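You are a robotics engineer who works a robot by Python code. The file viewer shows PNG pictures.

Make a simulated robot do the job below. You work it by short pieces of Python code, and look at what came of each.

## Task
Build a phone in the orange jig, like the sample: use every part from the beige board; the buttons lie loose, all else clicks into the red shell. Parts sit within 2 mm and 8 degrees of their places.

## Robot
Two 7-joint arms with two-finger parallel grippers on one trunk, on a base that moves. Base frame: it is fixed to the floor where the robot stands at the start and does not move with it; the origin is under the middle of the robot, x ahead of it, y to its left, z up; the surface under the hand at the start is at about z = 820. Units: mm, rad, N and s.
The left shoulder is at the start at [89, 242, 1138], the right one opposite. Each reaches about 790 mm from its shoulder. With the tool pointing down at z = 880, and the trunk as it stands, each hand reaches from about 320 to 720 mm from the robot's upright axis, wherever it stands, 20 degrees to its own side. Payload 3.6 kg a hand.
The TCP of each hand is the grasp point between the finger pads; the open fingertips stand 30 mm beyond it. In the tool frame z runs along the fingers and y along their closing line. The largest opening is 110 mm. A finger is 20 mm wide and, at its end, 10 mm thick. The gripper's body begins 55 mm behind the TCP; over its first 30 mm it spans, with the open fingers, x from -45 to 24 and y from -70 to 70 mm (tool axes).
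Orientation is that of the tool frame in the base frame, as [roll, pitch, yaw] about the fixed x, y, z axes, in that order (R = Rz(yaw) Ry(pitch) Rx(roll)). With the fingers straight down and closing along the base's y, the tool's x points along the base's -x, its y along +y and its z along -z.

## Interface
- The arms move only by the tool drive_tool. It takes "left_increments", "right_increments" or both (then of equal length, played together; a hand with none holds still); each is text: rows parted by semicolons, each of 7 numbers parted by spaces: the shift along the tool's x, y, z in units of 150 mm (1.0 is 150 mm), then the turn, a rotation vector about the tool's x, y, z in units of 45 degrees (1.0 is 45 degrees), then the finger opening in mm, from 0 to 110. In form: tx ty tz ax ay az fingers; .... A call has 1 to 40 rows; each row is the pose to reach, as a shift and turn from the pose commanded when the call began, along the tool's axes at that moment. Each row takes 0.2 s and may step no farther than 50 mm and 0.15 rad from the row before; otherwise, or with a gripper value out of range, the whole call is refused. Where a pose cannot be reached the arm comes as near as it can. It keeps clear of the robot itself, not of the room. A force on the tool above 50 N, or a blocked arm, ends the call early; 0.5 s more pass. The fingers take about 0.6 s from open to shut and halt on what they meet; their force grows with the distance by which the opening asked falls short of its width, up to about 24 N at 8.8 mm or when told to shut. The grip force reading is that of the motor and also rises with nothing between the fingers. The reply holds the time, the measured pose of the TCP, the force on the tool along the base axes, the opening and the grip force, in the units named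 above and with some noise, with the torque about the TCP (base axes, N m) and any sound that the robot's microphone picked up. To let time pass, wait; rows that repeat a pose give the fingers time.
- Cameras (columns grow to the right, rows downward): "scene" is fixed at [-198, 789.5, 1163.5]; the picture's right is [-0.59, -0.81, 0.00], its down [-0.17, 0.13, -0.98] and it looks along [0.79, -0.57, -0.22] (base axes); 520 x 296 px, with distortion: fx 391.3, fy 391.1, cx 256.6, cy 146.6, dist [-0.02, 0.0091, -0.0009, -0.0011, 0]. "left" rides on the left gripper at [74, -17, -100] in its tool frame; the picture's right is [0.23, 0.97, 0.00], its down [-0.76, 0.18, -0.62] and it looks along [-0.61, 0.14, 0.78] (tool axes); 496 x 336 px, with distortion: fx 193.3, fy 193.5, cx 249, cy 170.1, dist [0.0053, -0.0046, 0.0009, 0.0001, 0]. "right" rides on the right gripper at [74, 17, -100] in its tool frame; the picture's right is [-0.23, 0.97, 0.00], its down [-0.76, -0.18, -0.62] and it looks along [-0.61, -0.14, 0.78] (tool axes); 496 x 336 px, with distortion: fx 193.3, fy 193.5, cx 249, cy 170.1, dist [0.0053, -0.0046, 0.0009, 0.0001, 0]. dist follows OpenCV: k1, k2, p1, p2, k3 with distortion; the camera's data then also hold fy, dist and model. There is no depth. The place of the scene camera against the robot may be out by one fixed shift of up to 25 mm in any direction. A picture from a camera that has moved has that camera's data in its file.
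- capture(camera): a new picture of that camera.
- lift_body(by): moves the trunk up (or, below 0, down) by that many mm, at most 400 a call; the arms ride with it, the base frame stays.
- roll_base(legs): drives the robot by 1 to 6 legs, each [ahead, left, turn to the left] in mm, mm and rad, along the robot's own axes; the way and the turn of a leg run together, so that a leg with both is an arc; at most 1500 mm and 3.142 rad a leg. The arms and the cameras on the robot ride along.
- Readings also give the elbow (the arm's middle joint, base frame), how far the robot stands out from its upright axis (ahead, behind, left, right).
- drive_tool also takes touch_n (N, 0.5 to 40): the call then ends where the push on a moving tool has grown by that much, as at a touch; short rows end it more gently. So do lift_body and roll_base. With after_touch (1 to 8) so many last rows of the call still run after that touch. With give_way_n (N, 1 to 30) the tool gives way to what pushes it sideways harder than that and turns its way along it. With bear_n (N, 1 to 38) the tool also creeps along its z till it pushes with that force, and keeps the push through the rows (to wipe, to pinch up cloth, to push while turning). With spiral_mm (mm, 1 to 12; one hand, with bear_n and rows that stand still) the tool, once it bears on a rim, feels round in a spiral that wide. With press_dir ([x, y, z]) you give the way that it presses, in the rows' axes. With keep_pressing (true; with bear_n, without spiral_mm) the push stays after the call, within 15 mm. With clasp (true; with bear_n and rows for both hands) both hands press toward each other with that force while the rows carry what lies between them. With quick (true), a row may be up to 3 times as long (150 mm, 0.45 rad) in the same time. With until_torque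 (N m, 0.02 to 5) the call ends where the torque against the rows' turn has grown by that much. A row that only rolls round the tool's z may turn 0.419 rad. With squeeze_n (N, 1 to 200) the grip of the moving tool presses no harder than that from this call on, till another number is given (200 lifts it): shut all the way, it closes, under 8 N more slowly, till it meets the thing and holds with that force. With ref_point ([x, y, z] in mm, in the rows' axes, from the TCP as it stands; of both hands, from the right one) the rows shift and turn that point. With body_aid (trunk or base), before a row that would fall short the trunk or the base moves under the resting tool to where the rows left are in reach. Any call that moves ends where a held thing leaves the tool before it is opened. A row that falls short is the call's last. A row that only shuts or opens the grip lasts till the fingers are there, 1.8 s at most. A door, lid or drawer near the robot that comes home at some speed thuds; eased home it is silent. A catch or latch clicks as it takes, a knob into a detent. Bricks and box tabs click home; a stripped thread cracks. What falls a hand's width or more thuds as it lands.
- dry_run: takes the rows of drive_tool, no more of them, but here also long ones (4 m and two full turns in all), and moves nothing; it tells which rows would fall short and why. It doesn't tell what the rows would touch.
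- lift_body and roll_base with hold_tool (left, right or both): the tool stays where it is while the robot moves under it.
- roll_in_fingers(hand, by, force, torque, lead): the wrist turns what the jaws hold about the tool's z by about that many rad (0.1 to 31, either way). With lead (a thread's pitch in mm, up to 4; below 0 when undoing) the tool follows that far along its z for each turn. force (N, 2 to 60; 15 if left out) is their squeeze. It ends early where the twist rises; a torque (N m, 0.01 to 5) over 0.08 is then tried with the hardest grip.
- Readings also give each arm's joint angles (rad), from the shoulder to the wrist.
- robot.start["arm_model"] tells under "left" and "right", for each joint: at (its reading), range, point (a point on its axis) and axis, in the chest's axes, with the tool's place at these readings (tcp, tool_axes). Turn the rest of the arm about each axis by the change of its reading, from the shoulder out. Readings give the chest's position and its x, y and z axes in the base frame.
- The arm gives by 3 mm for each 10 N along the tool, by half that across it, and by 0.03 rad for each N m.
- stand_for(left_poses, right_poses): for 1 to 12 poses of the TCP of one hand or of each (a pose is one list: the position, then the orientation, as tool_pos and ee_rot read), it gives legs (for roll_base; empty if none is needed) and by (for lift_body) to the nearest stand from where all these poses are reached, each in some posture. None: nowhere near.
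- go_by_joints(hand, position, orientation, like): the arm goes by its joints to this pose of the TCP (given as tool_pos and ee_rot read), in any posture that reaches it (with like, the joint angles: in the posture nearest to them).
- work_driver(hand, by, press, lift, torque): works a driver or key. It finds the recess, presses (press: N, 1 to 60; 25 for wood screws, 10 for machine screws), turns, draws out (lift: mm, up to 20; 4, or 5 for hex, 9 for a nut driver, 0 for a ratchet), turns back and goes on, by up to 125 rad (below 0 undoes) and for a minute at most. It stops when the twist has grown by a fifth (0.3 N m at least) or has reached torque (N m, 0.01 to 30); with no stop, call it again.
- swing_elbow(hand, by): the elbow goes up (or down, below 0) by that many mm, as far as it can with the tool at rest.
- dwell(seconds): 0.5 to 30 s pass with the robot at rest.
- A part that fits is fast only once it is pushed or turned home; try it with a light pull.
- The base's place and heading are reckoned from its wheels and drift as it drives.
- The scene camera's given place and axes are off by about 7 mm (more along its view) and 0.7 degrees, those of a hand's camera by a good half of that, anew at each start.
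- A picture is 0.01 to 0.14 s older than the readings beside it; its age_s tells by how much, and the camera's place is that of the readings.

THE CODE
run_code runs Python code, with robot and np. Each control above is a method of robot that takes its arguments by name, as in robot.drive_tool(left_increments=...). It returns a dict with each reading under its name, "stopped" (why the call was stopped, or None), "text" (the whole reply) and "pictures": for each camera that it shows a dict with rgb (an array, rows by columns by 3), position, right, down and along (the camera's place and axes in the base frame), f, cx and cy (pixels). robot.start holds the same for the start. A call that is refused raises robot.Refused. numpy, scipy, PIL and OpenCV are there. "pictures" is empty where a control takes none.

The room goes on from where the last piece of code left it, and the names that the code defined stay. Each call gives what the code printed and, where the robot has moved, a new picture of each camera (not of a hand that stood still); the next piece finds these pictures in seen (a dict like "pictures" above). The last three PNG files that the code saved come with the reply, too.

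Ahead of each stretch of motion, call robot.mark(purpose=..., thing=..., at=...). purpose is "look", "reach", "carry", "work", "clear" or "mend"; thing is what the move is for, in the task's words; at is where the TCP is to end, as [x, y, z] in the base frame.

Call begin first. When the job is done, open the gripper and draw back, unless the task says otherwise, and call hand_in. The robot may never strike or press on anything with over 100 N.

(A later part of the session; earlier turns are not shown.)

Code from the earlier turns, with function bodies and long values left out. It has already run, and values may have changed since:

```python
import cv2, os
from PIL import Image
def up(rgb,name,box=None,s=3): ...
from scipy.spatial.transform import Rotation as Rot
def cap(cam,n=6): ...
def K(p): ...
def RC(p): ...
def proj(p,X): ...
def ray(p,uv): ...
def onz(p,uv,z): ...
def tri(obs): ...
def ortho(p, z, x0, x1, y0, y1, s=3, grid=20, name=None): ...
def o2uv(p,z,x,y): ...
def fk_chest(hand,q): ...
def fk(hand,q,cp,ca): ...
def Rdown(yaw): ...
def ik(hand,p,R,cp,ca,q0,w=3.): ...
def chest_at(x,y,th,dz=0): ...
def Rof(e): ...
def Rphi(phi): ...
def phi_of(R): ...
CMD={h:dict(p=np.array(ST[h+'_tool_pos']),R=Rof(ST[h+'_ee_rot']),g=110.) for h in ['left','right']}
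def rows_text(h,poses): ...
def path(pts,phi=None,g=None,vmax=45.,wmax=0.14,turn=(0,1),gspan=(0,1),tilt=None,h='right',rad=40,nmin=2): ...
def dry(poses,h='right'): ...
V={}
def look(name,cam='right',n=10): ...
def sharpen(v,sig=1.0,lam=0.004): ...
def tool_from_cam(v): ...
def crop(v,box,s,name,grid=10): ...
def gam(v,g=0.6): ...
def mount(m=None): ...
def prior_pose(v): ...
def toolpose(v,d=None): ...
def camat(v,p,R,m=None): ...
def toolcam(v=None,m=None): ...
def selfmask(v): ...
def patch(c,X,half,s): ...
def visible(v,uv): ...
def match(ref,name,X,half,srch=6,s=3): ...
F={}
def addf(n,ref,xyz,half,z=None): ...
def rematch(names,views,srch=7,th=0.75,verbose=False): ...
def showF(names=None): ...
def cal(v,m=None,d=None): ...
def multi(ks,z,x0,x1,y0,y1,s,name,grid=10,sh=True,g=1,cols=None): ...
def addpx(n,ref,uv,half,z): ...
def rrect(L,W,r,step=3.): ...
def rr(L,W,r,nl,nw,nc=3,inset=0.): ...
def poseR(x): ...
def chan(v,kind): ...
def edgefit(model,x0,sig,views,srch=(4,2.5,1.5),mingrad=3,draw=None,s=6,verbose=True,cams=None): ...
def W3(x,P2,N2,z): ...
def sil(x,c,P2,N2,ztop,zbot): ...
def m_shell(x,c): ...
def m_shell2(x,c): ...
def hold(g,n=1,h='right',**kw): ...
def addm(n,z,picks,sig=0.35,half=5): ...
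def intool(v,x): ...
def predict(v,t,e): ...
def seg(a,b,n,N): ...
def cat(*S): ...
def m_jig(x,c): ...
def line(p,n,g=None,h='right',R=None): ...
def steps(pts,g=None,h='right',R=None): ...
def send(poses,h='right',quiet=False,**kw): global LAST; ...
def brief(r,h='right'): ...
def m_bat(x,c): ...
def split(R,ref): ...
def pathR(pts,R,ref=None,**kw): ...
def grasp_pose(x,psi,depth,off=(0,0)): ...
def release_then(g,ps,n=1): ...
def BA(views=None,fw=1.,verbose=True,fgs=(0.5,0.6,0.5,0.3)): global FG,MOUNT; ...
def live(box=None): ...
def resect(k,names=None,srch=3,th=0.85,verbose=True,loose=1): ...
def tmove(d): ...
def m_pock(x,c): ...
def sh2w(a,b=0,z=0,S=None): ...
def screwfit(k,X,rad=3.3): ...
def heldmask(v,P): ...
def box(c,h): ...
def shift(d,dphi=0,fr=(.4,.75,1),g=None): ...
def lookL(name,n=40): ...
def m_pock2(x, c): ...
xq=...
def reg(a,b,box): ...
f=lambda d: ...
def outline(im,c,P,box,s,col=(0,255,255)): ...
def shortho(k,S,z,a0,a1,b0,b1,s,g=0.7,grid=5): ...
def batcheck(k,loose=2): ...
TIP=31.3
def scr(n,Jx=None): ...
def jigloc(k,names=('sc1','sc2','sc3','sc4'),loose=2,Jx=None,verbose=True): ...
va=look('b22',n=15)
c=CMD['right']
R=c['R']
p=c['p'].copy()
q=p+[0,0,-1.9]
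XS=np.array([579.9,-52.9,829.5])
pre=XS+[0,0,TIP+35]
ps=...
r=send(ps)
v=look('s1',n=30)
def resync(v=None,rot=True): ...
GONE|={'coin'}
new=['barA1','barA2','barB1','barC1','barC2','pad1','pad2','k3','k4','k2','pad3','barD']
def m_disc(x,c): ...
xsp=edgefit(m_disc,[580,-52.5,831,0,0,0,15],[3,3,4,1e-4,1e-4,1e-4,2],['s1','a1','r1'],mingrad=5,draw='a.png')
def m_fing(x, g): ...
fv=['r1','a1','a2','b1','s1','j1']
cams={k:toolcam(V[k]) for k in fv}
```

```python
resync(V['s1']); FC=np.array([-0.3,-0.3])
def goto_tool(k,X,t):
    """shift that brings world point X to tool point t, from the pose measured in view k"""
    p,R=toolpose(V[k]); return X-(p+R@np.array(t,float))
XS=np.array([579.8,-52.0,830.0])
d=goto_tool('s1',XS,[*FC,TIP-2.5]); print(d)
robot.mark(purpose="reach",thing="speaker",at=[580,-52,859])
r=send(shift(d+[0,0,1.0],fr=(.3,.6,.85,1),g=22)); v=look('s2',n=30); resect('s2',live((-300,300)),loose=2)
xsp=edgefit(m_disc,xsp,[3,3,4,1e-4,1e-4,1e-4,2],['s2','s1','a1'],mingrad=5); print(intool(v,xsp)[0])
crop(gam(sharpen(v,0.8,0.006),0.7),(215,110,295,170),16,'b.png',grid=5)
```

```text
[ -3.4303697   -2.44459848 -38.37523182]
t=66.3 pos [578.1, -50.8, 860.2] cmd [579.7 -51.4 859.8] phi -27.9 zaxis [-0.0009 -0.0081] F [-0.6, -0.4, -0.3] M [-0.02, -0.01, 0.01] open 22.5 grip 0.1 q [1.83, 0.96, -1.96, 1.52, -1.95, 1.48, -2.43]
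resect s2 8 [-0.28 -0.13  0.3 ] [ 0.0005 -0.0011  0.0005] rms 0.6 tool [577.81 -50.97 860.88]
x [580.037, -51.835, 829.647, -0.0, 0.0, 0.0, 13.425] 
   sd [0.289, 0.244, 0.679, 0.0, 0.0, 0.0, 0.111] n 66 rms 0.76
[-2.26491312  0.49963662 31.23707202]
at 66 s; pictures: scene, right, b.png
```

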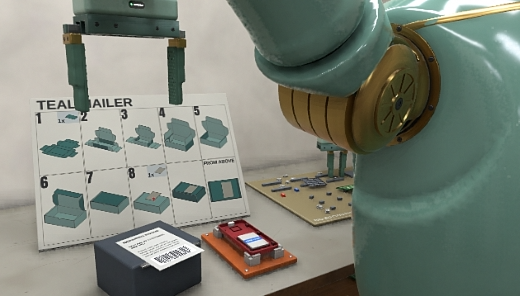

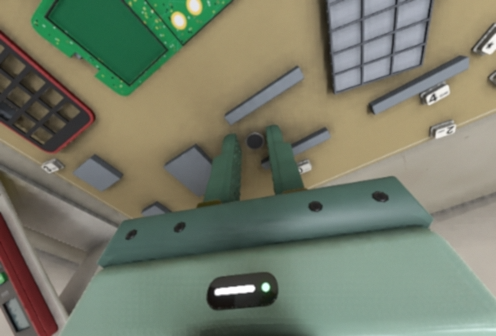

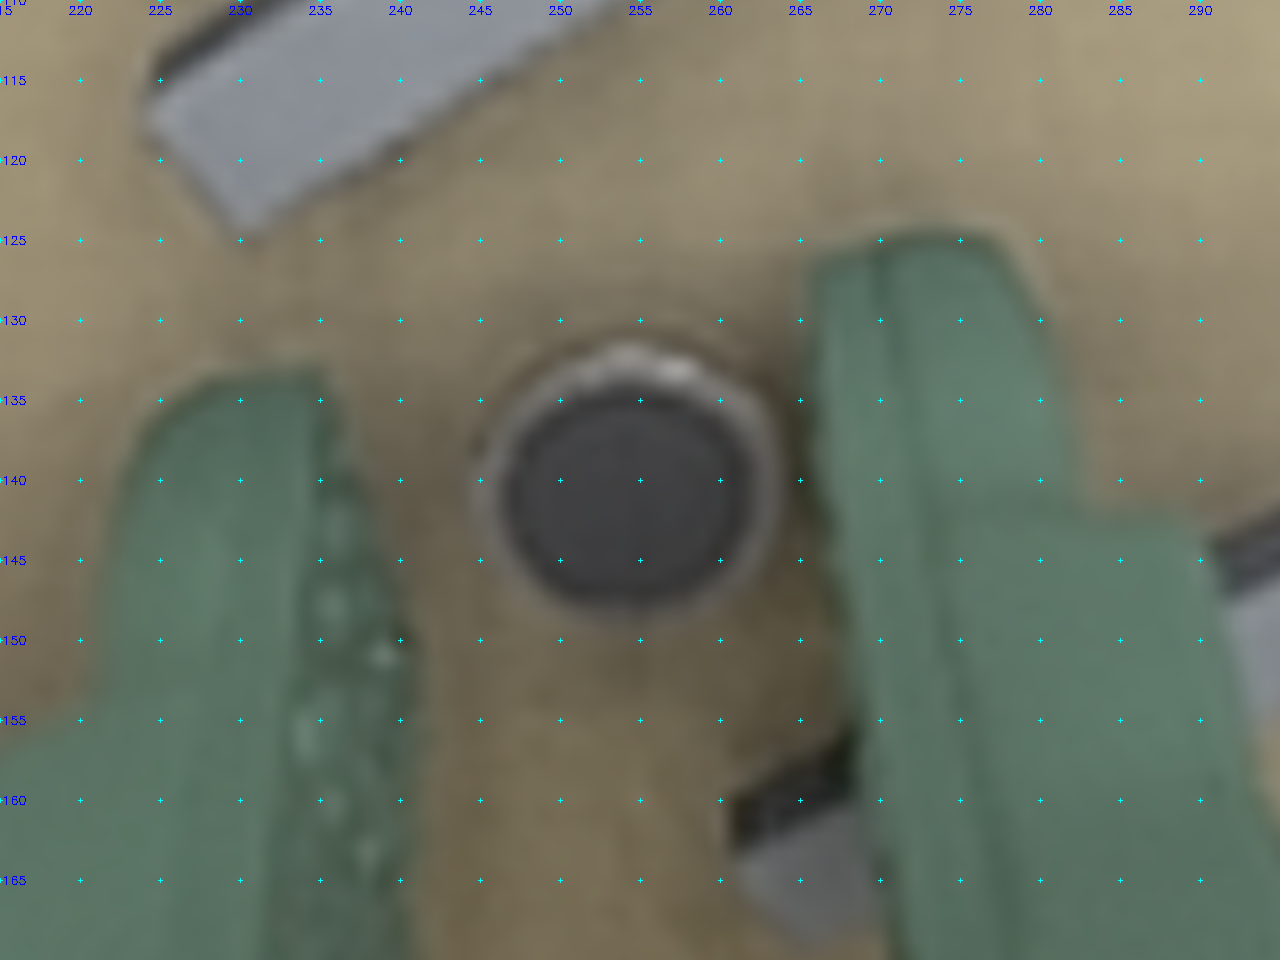

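```python
d=goto_tool('s2',xsp[:3],[*FC,TIP-2.3]); print(d)
r=send(shift(d,fr=(.6,1))); v=look('s3',n=20); resect('s3',live((-300,300)),loose=2); print(intool(v,xsp)[0])
dep=TIP-intool(v,xsp)[0][2]
if 1.5<dep<3.3 and abs(r['right_force'][2])<2:
    r=hold(12.0,n=2); v=look('s4',n=20); resect('s4',live((-300,300)),loose=2)
    x=edgefit(m_disc,xsp,[3,3,.01,1e-4,1e-4,1e-4,2],['s4'],mingrad=5); TS=intool(v,x)[0]; print(TS)
    crop(gam(sharpen(v,0.8,0.006),0.7),(215,110,295,170),16,'b.png',grid=5)
```

```text
[ 2.11029612 -0.22936212 -2.23580787]
t=66.9 pos [580.6, -52.2, 859.4] cmd [581.8 -51.6 857.6] phi -27.9 zaxis [-0.0009 -0.0081] F [0.7, 0.8, 0.7] M [0.0, 0.01, -0.01] open 22.5 grip 0.1 q [1.83, 0.95, -1.96, 1.51, -1.94, 1.48, -2.43]
resect s3 7 [-0.19  0.63 -0.32] [ 0.0019 -0.001   0.0018] rms 0.67 tool [579.87 -52.12 859.19]
[ 0.05640251  0.50161023 29.54214911]
t=67.8 pos [579.8, -52.4, 857.5] cmd [581.8 -51.6 857.6] phi -27.9 zaxis [ 0.0046 -0.002 ] F [-0.3, 0.3, -0.5] M [0.0, 0.01, 0.0] open 15.2 grip 7.2 q [1.82, 0.96, -1.96, 1.51, -1.94, 1.47, -2.43]
    ['right_mean force: [-0.13, -0.22, 0.37]']
resect s4 8 [-0.67  0.86  0.96] [ 0.0016 -0.0003  0.0013] rms 0.82 tool [579.18 -52.27 858.83]
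x [580.002, -53.059, 829.647, -0.0, 0.0, 0.0, 13.237] 
   sd [0.175, 0.241, 0.01, 0.0, 0.0, 0.0, 0.192] n 9 rms 0.24
[-0.97366388 -0.35995116 29.18173199]
at 68 s; pictures: scene, right, b.png
```

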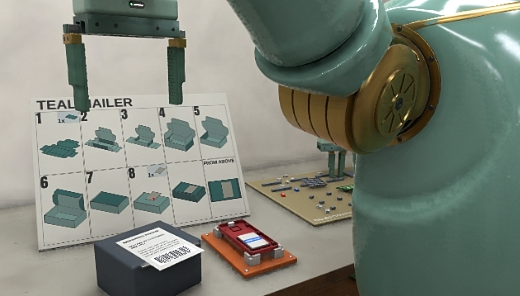

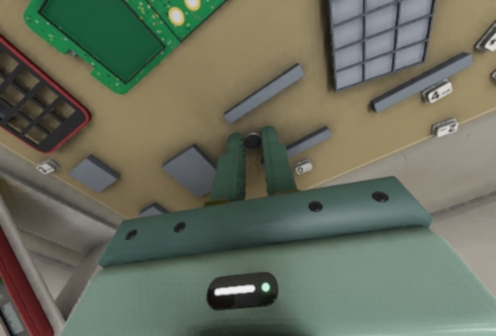

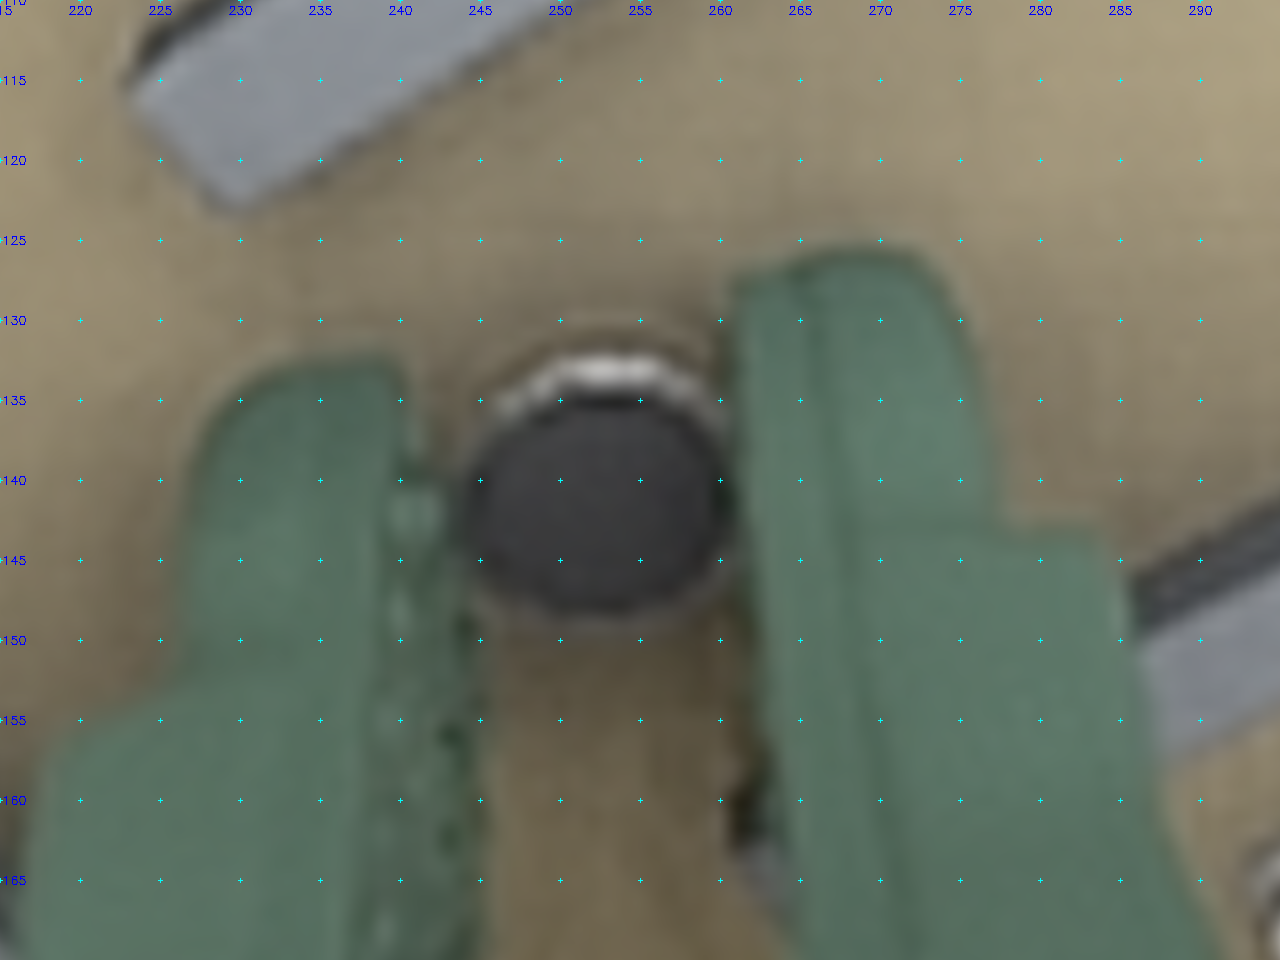

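```python
resync(V['s4'],rot=False)
SH=np.array([365.1,412.1,851.9,-0.069,0,0])
Rt=Rphi(SH[3]); tgt=sh2w(41.8,0,0)-Rt@TS; tgt[2]=894
robot.mark(purpose="carry",thing="speaker",at=tgt.round().tolist())
p0=CMD['right']['p']
ps=path([(p0[0],p0[1],930),(440,260,935),(tgt[0],tgt[1],925),tgt],phi=SH[3],turn=(.1,.85),rad=40)
print(len(ps),dry(ps)); r=send(ps); v=look('s5',n=30)
up(sharpen(v,0.8,0.01)['rgb'],'a.png',(130,0,380,210),5)
x=edgefit(m_disc,np.r_[predict(v,TS,[0,0,0]),13.3],[3,3,.01,1e-4,1e-4,1e-4,2],['s5'],mingrad=5); print(intool(v,x)[0],x[:3])
v['mask']=heldmask(v,box(TS+[0,0,2],(8,8,2)))
xs5=edgefit(m_pock2,np.r_[SH,xq[6:]],[3,3,.5,.01,1e-4,1e-4]+[.02]*8,['s5'],srch=(3,2,1.2),mingrad=2,draw='b.png'); print(sh2w(41.8,0,0,xs5))
```

```text
15 every row is in reach
t=71.2 pos [409.0, 411.3, 893.4] cmd [405.9 409.6 894. ] phi -4.1 zaxis [ 0.0017 -0.0047] F [-0.4, -0.4, 0.8] M [-0.02, 0.02, 0.03] open 15.2 grip 6.7 q [1.8, -0.14, -1.8, 1.45, -1.98, 1.61, -1.86]
x [410.523, 410.479, 863.967, -0.072, -0.002, -0.004, 13.284] 
   sd [0.107, 0.276, 0.01, 0.0, 0.0, 0.0, 0.194] n 9 rms 0.24
[-1.41023417 -0.30919821 29.18221685] [410.52348126 410.47888364 863.96709777]
x [365.78, 411.444, 853.442, -0.059, 0.0, -0.0, -22.101, 54.776, 35.711, 41.829, 17.547, 17.766, -5.676, -0.008] 
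   sd [0.125, 0.091, 0.379, 0.003, 0.0, 0.0, 0.02, 0.02, 0.02, 0.02, 0.02, 0.02, 0.02, 0.02] n 28 rms 0.91
[407.50737022 408.98526266 853.44188128]
at 71 s; pictures: scene, right, a.png, b.png
```

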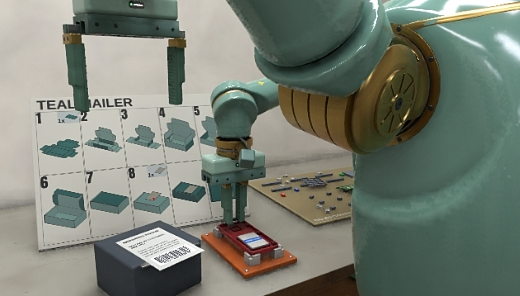

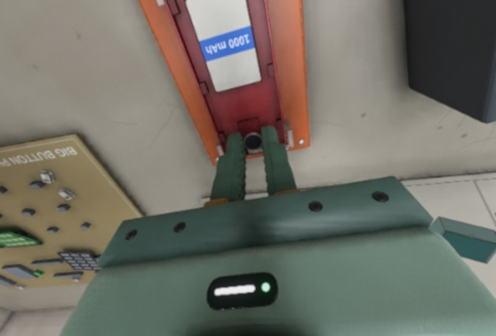

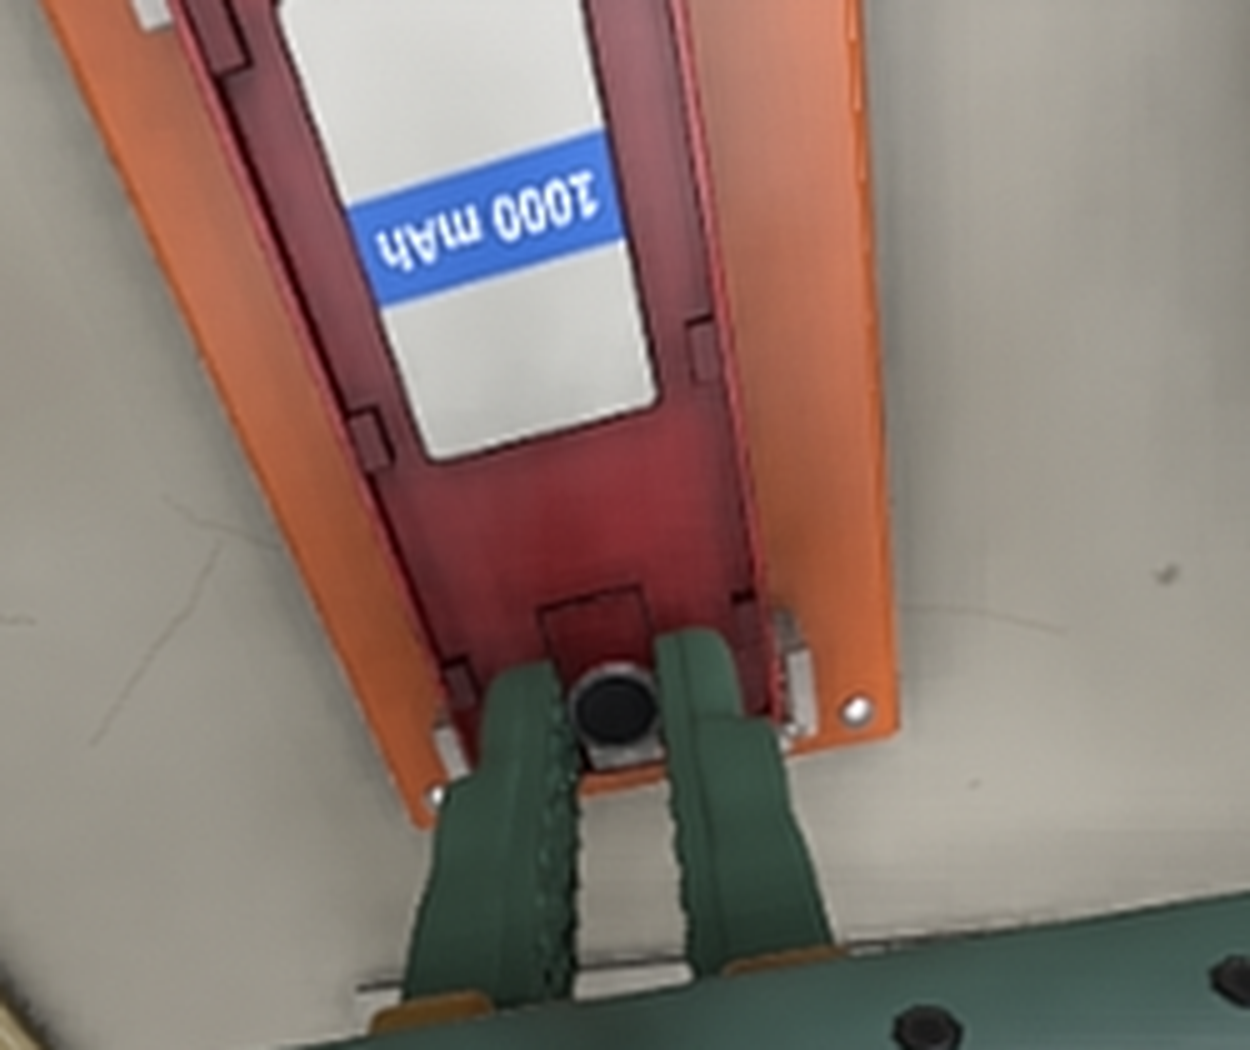

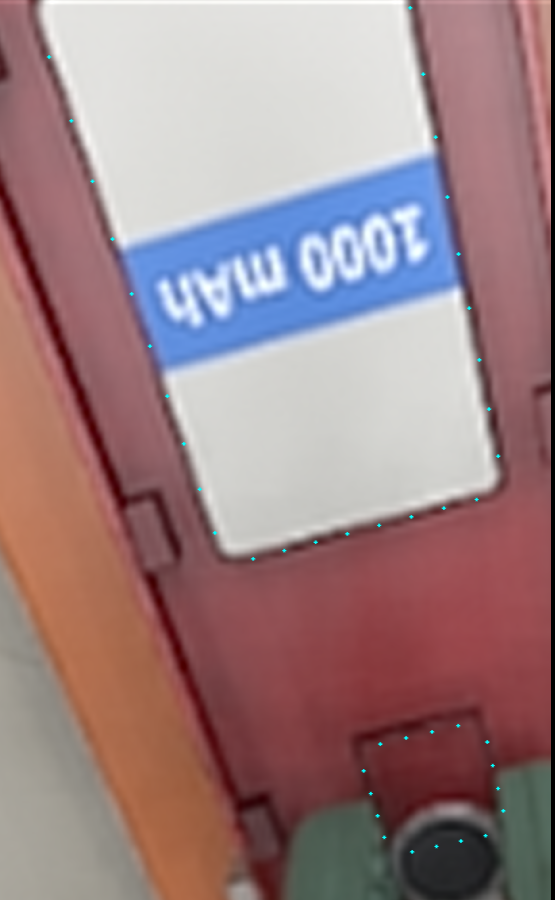

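```python
def m_sh3(x,c):
    P2,N2=rr(53.3,34.35,1.5,12,8,0); a=(*W3(x,P2+[-22.3,0],N2,-0.8),'b',-1)
    P2,N2=rr(17.55,17.75,1.5,5,5,0); b=(*W3(x,P2+[x[6],0],N2,x[7]),'r','v')
    return [a,b]
v=V['s5']; v.pop('mask'); m=np.zeros((336,496),np.uint8); cv2.fillPoly(m,[np.array([[222,136],[228,131],[242,131],[248,131],[260,130],[260,124],[276,124],[300,200],[205,210]])],1); v['mask']=m
xs5=edgefit(m_sh3,np.r_[SH,41.8,-5.3],[3,3,1,.01,1e-4,1e-4,.3,.5],['s5'],srch=(3,2,1.2),mingrad=1.5,draw='b.png'); print(sh2w(xs5[6],0,0,xs5))
v.pop('mask'); jigloc('s5',['sc3']); v['d']=np.zeros(6)
print(onz(cal('s5'),[(237.7,121.3),(258,117.2)],846.6))
```

```text
x [365.327, 411.563, 851.23, -0.067, 0.0, -0.0, 41.671, -5.356] 
   sd [0.116, 0.069, 0.35, 0.002, 0.0, 0.0, 0.196, 0.408] n 39 rms 0.35
[406.90322639 408.76213383 851.22982344]
jigloc ['sc3'] [0.36 0.03 0.15] [ 0.     -0.0001 -0.0001] res 0.01 tool [409.46 411.04 893.3 ]
[[397.27505859 401.19757018 846.6       ]
 [398.91414582 418.56039278 846.6       ]]
at 71 s; pictures: b.png
```

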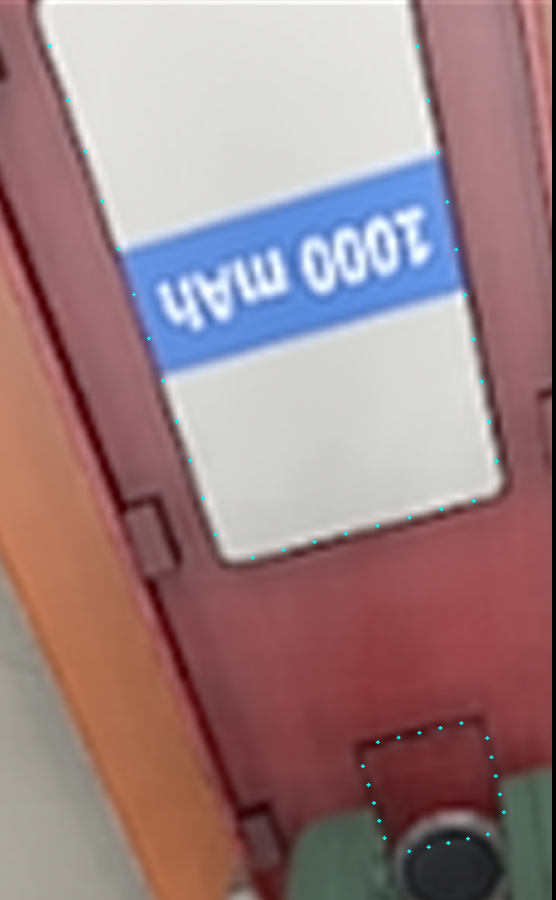

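```python
TS=np.array([-1.3,-0.33,29.2]); resync(V['s5'],rot=False)
def spkcheck(k):
    v=look(k,n=30); prior_pose(v); v['mask']=m
    x=edgefit(m_sh3,np.r_[xs5[:2],851.6,xs5[3:]],[3,3,.7,.01,1e-4,1e-4,.2,.3],[k],srch=(2.5,1.5,1.2),mingrad=1.5,verbose=False)
    b=predict(v,TS,[0,0,0])[:3]; e=b-sh2w(41.7,0,0,x); print('speaker - pocket',e.round(2),'shell',x.round(3))
    crop(gam(sharpen(v,0.8,0.006),0.6),(205,100,305,170),14,'a.png',grid=5); return e
r=send(shift([-3.5,-1.5,-10.5],fr=(.5,.85,1))); e=spkcheck('s6')
```

```text
t=72.3 pos [406.1, 409.4, 881.6] cmd [405.6 409.5 882.6] phi -4.2 zaxis [ 0.0018 -0.0027] F [0.1, -0.2, 0.2] M [0.01, -0.02, 0.01] open 15.2 grip 7.1 q [1.78, -0.14, -1.81, 1.47, -2.0, 1.59, -1.84]
speaker - pocket [ 0.48 -1.04  1.48] shell [364.98  411.772 851.161  -0.067  -0.     -0.     41.674  -5.352]
at 72 s; pictures: scene, right, a.png
```

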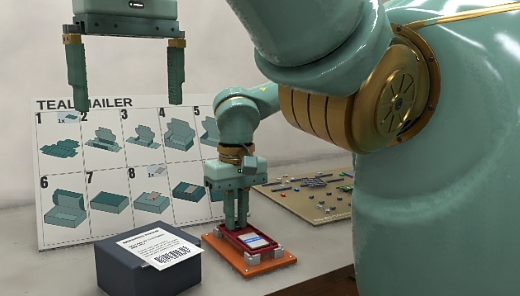

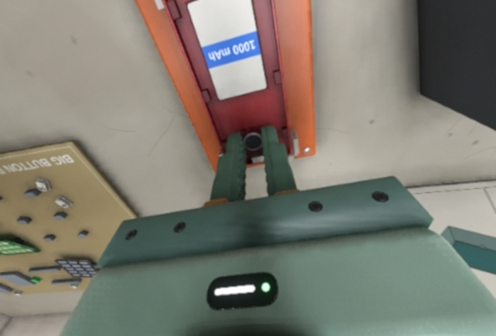

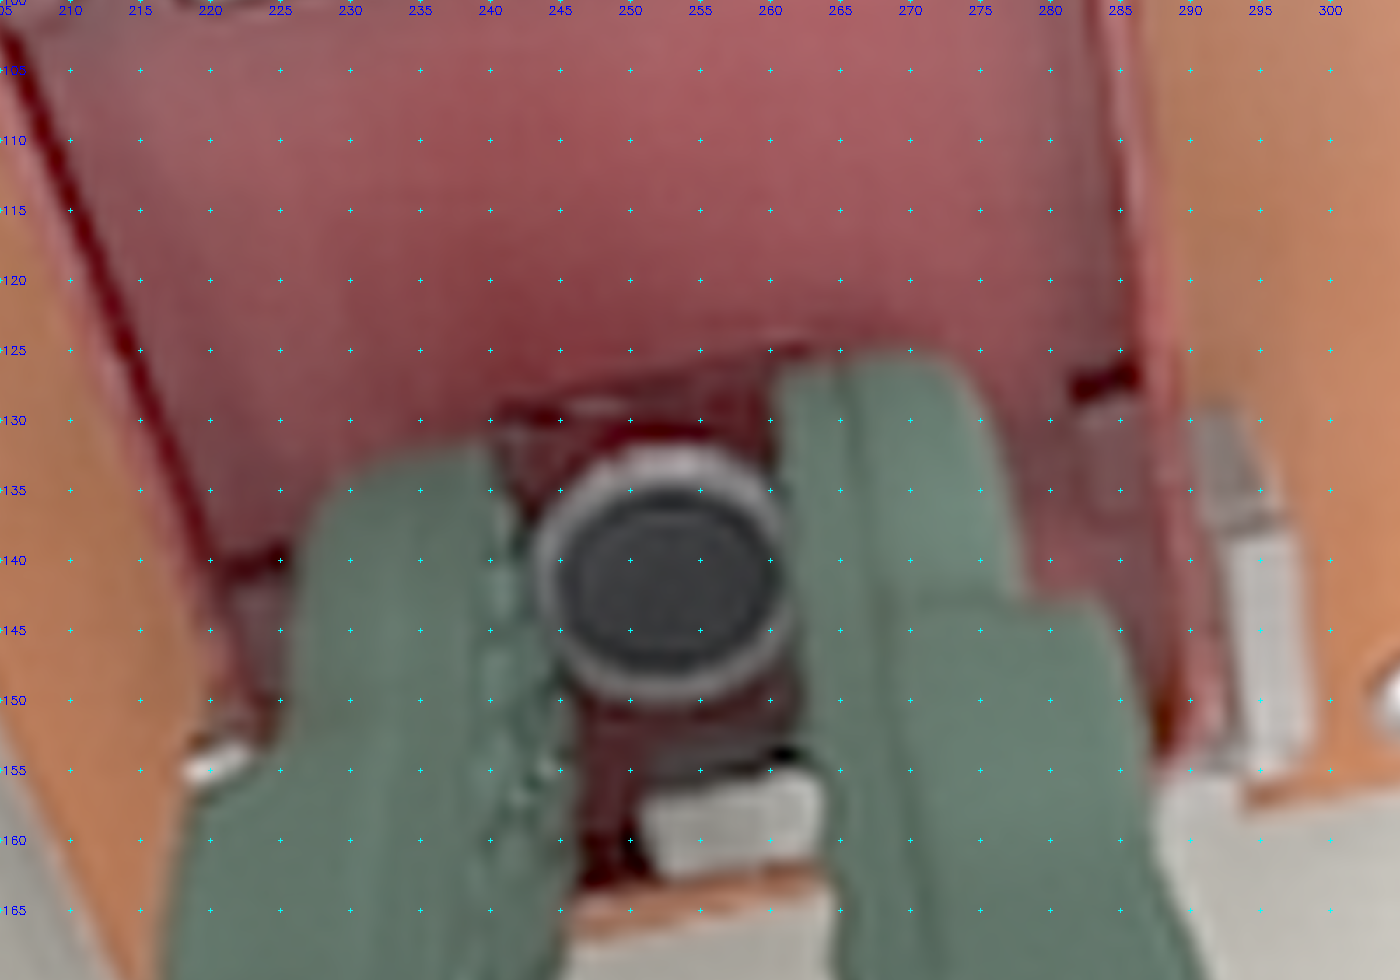

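```python
robot.mark(purpose="work",thing="speaker",at=[405.6,409.3,878.5])
p=CMD['right']['p']+[-0.45,0.95,0]
r=send(steps([p+[0,0,-z] for z in np.arange(0,9,0.9)]),touch_n=4); e=spkcheck('s7'); print(toolpose(V['s7'])[0])
```

```text
t=73.9 pos [405.4, 410.4, 880.9] cmd [405.2 410.5 880.9] phi -4.0 zaxis [ 0.001  -0.0007] F [-0.9, 0.3, 2.4] M [0.0, 0.01, 0.01] open 15.2 grip 7.2 q [1.78, -0.14, -1.81, 1.46, -2.0, 1.59, -1.84]
    ["stopped in row 6 (right hand): the force on the tool changed by as much as was asked; the commanded pose now lies on the row's line, as far along as the tool got"]
speaker - pocket [ 0.26 -0.17 -0.83] shell [364.366 412.154 851.624  -0.065   0.     -0.     41.632  -5.4  ]
[404.94073723 409.72639738 879.98939453]
at 74 s; pictures: scene, a.png
```

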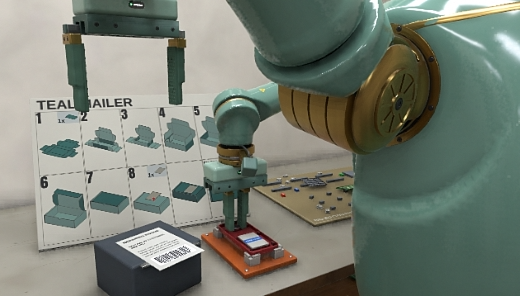

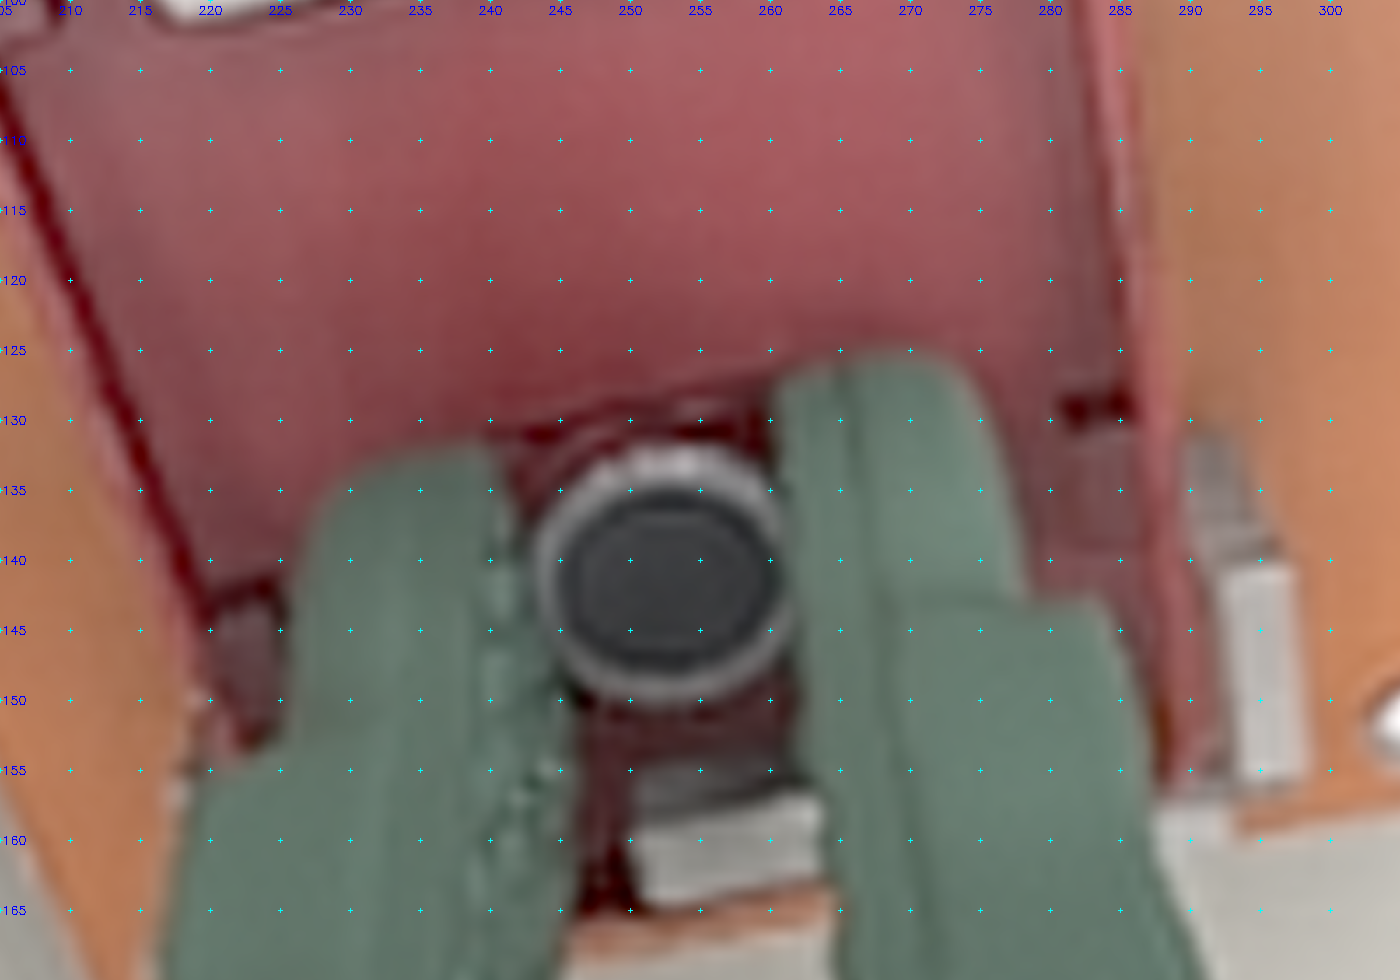

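```python
c=CMD['right']; R=c['R']; p=c['p'].copy()
r=send([(p+[0,0,.4],R,20.5),(p+[0,0,.4],R,20.5),(p+[0,0,4],R,20.5),(p+[0,0,6.5],R,20.5)]); v=look('s8',n=30)
crop(gam(sharpen(v,0.8,0.006),0.6),(205,100,305,170),14,'a.png',grid=5)
v['mask']=heldmask(v,box([0,0,0],(.1,.1,.1)))
x=edgefit(m_sh3,np.r_[xs5[:2],851.6,xs5[3:]],[3,3,.7,.01,1e-4,1e-4,.2,.3],['s8'],srch=(2.5,1.5,1.2),mingrad=1.5)
v['mask']=np.zeros((336,496),np.uint8)
xd=edgefit(m_disc,np.r_[sh2w(41.7,0,-1,x),0,0,0,13.2],[2,2,.01,1e-4,1e-4,1e-4,2],['s8'],mingrad=5,srch=(2,1.2)); print(poseR(x).T@(xd[:3]-x[:3]),toolpose(v)[0])
```

```text
t=75.2 pos [402.9, 407.7, 885.7] cmd [405.2 410.5 887.4] phi -4.2 zaxis [ 0.001  -0.0007] F [-0.4, 0.1, -0.1] M [0.01, -0.05, 0.0] open 19.9 grip 0.2 q [1.79, -0.14, -1.81, 1.47, -1.99, 1.59, -1.83]
x [365.862, 411.648, 851.33, -0.068, -0.0, -0.0, 41.673, -5.264] 
   sd [0.348, 0.077, 0.309, 0.002, 0.0, 0.0, 0.2, 0.295] n 33 rms 0.79
x [405.223, 409.402, 850.33, -0.0, 0.0, -0.0, 12.359] 
   sd [0.08, 0.075, 0.01, 0.0, 0.0, 0.0, 0.109] n 24 rms 0.26
[39.42315285  0.42456458 -1.00003226] [403.21551025 408.01600728 885.93473673]
at 75 s; pictures: scene, right, a.png
```

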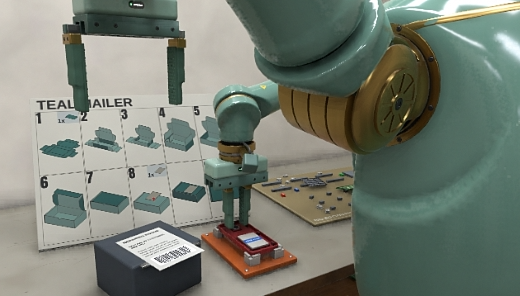

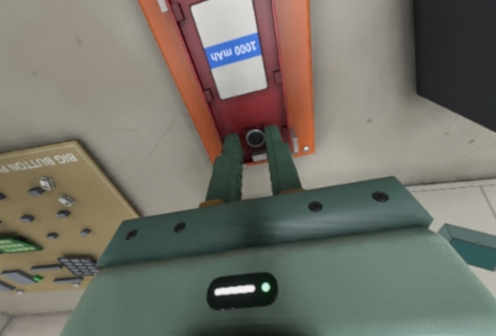

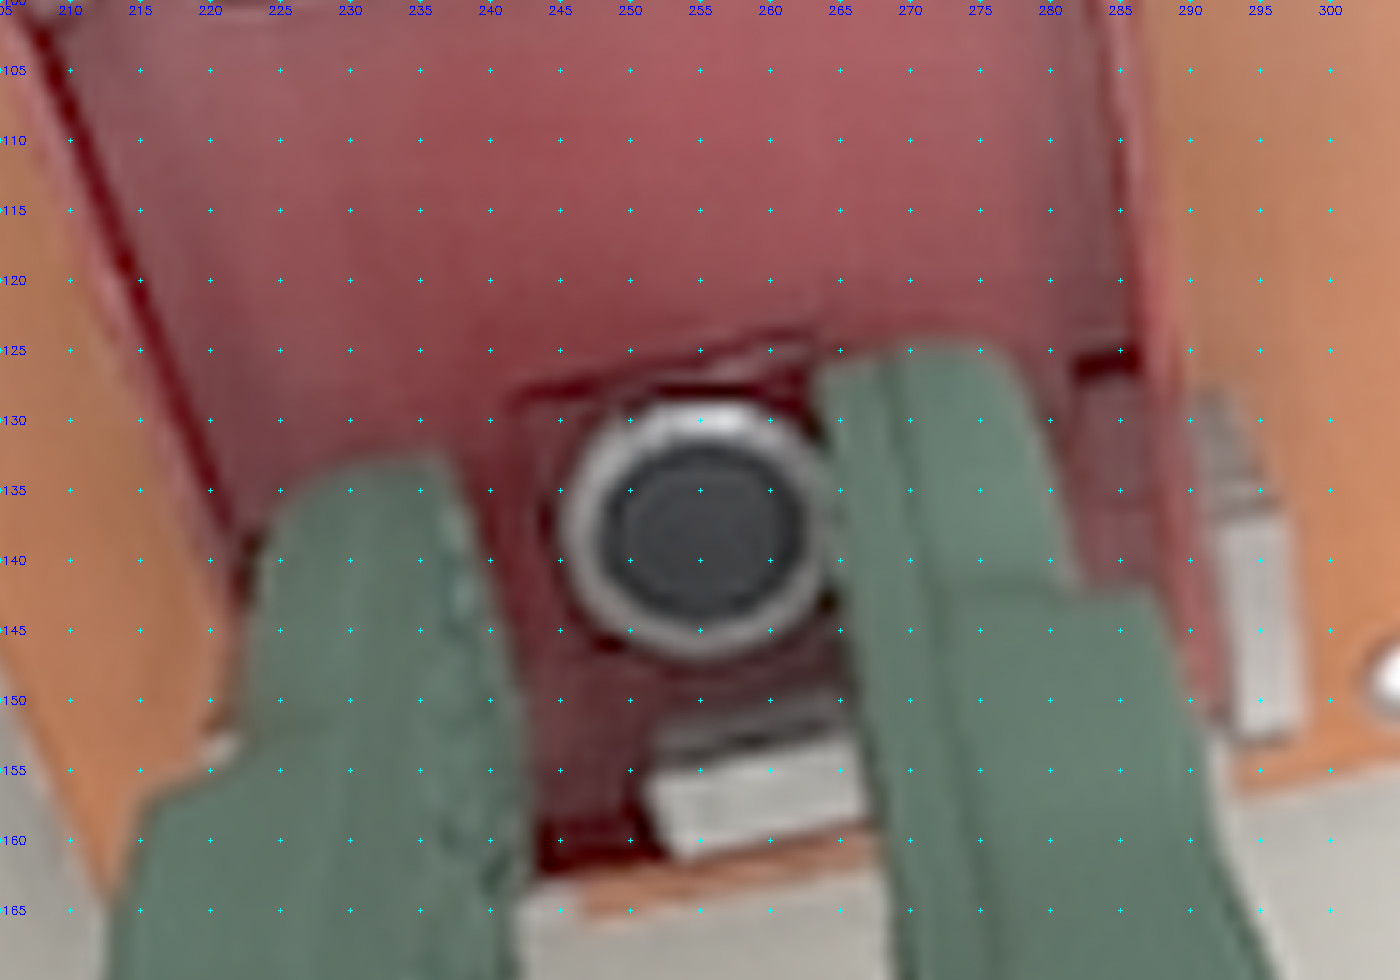

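```python
resync(V['s8'],rot=False); c=CMD['right']; R=c['R']; p=c['p']+[2.3,1.2,0]
ps=[(p,R,2),(p+[0,0,-1],R,2)]+[(p+[0,0,-z],R,2) for z in np.arange(2.2,13,1.2)]
r=send(ps,touch_n=7); v=look('s9',n=20); prior_pose(v); print(toolpose(v)[0])
```

```text
t=77.6 pos [406.9, 411.7, 880.9] cmd [405.5 409.2 880.9] phi -4.2 zaxis [ 0.0008 -0.0027] F [0.9, -0.7, 3.6] M [-0.07, -0.01, 0.02] open 0.0 grip 17.7 q [1.78, -0.14, -1.82, 1.45, -1.99, 1.59, -1.84]
    ['heard: snap', "stopped in row 10 (right hand): the force on the tool changed by as much as was asked; the commanded pose now lies on the row's line, as far along as the tool got"]
[407.09805924 410.86821315 880.19434658]
at 78 s; pictures: scene, right
```

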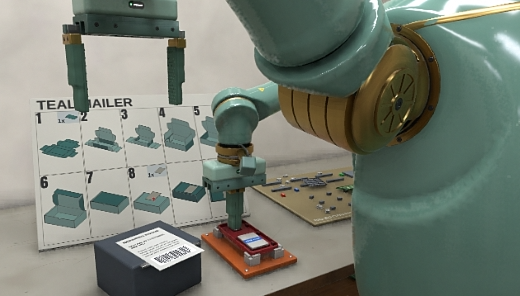

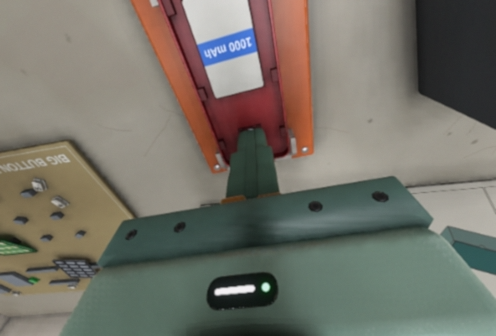

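```python
showF(['dot%d'%i for i in range(6)])
D=np.array([F['dot%d'%i]['X'] for i in range(6)]); cD=D.mean(0); n=np.linalg.svd(D-cD)[2][2]; n*=np.sign(n[2])
ex=(D[[1,3,5]].mean(0)-D[[0,2,4]].mean(0)); ex-=n*(ex@n); ex/=np.linalg.norm(ex); Rp=np.c_[ex,np.cross(n,ex),n]
xP=np.r_[cD+ex*25,Rot.from_matrix(Rp).as_euler('ZYX')]; print(xP, np.linalg.norm(D[0]-D[1]),np.linalg.norm(D[0]-D[2]))
ims=[shortho(k,xP,0,-68,68,-34,34,5.6,g=0.8,grid=10) for k in ['a1','b1','s1','j1']]
Image.fromarray(np.hstack(ims)).save('a.png')
ims=[shortho(k,xP,0,0,68,-34,34,11,g=0.7,grid=5) for k in ['s1','s4']]
Image.fromarray(np.hstack(ims)).save('b.png')
for k in ['a1','b1','s1','s4','j1']: print(k,poseR(xP).T@(cal(k)['position']-xP[:3]))
```

```text
dot0 [498.7  12.4 830.1] [0.5 0.4 0.8] ['a1', 'r0', 'r1', 'a2', 'L0', 'j1', 'b1', 'b2', 'b3']
dot1 [492.5 -34.5 829.6] [0.5 0.3 0.8] ['a1', 'r0', 'r1', 'L0', 'j1', 'j2', 'b1', 'b2', 'b3', 's1', 's2']
dot2 [466.7  16.7 837.9] [0.4 0.3 0.8] ['a1', 'r0', 'r1', 'a2', 'L0', 'j1', 'b1', 'b2', 'b3']
dot3 [460.1 -29.6 837.5] [0.4 0.4 0.8] ['a1', 'r0', 'r1', 'L0', 'j1', 'b1', 'b2', 'b3']
dot4 [482.8  14.6 834. ] [0.4 0.3 0.8] ['a1', 'r0', 'r1', 'a2', 'L0', 'j1', 'j2', 'b1', 'b2', 'b3']
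dot5 [476.3 -32.2 833.5] [0.5 0.4 0.8] ['a1', 'r0', 'r1', 'L0', 'j1', 'j2', 'j3', 'b1', 'b2', 'b3']
[476.104675   -33.53108027 833.53827702  -1.70833137   0.00984921  -0.23638463] 47.34529290355568 33.198907447529685
a1 [ -91.50145488 -136.1477298   248.42417667]
b1 [-198.49508121 -173.07345366  102.75074103]
s1 [-42.08556055  -0.47608035 174.28653737]
s4 [-36.87732309   4.61110609 136.15366995]
j1 [-359.36444677 -245.2324296   151.56540059]
at 78 s; pictures: a.png, b.png
```

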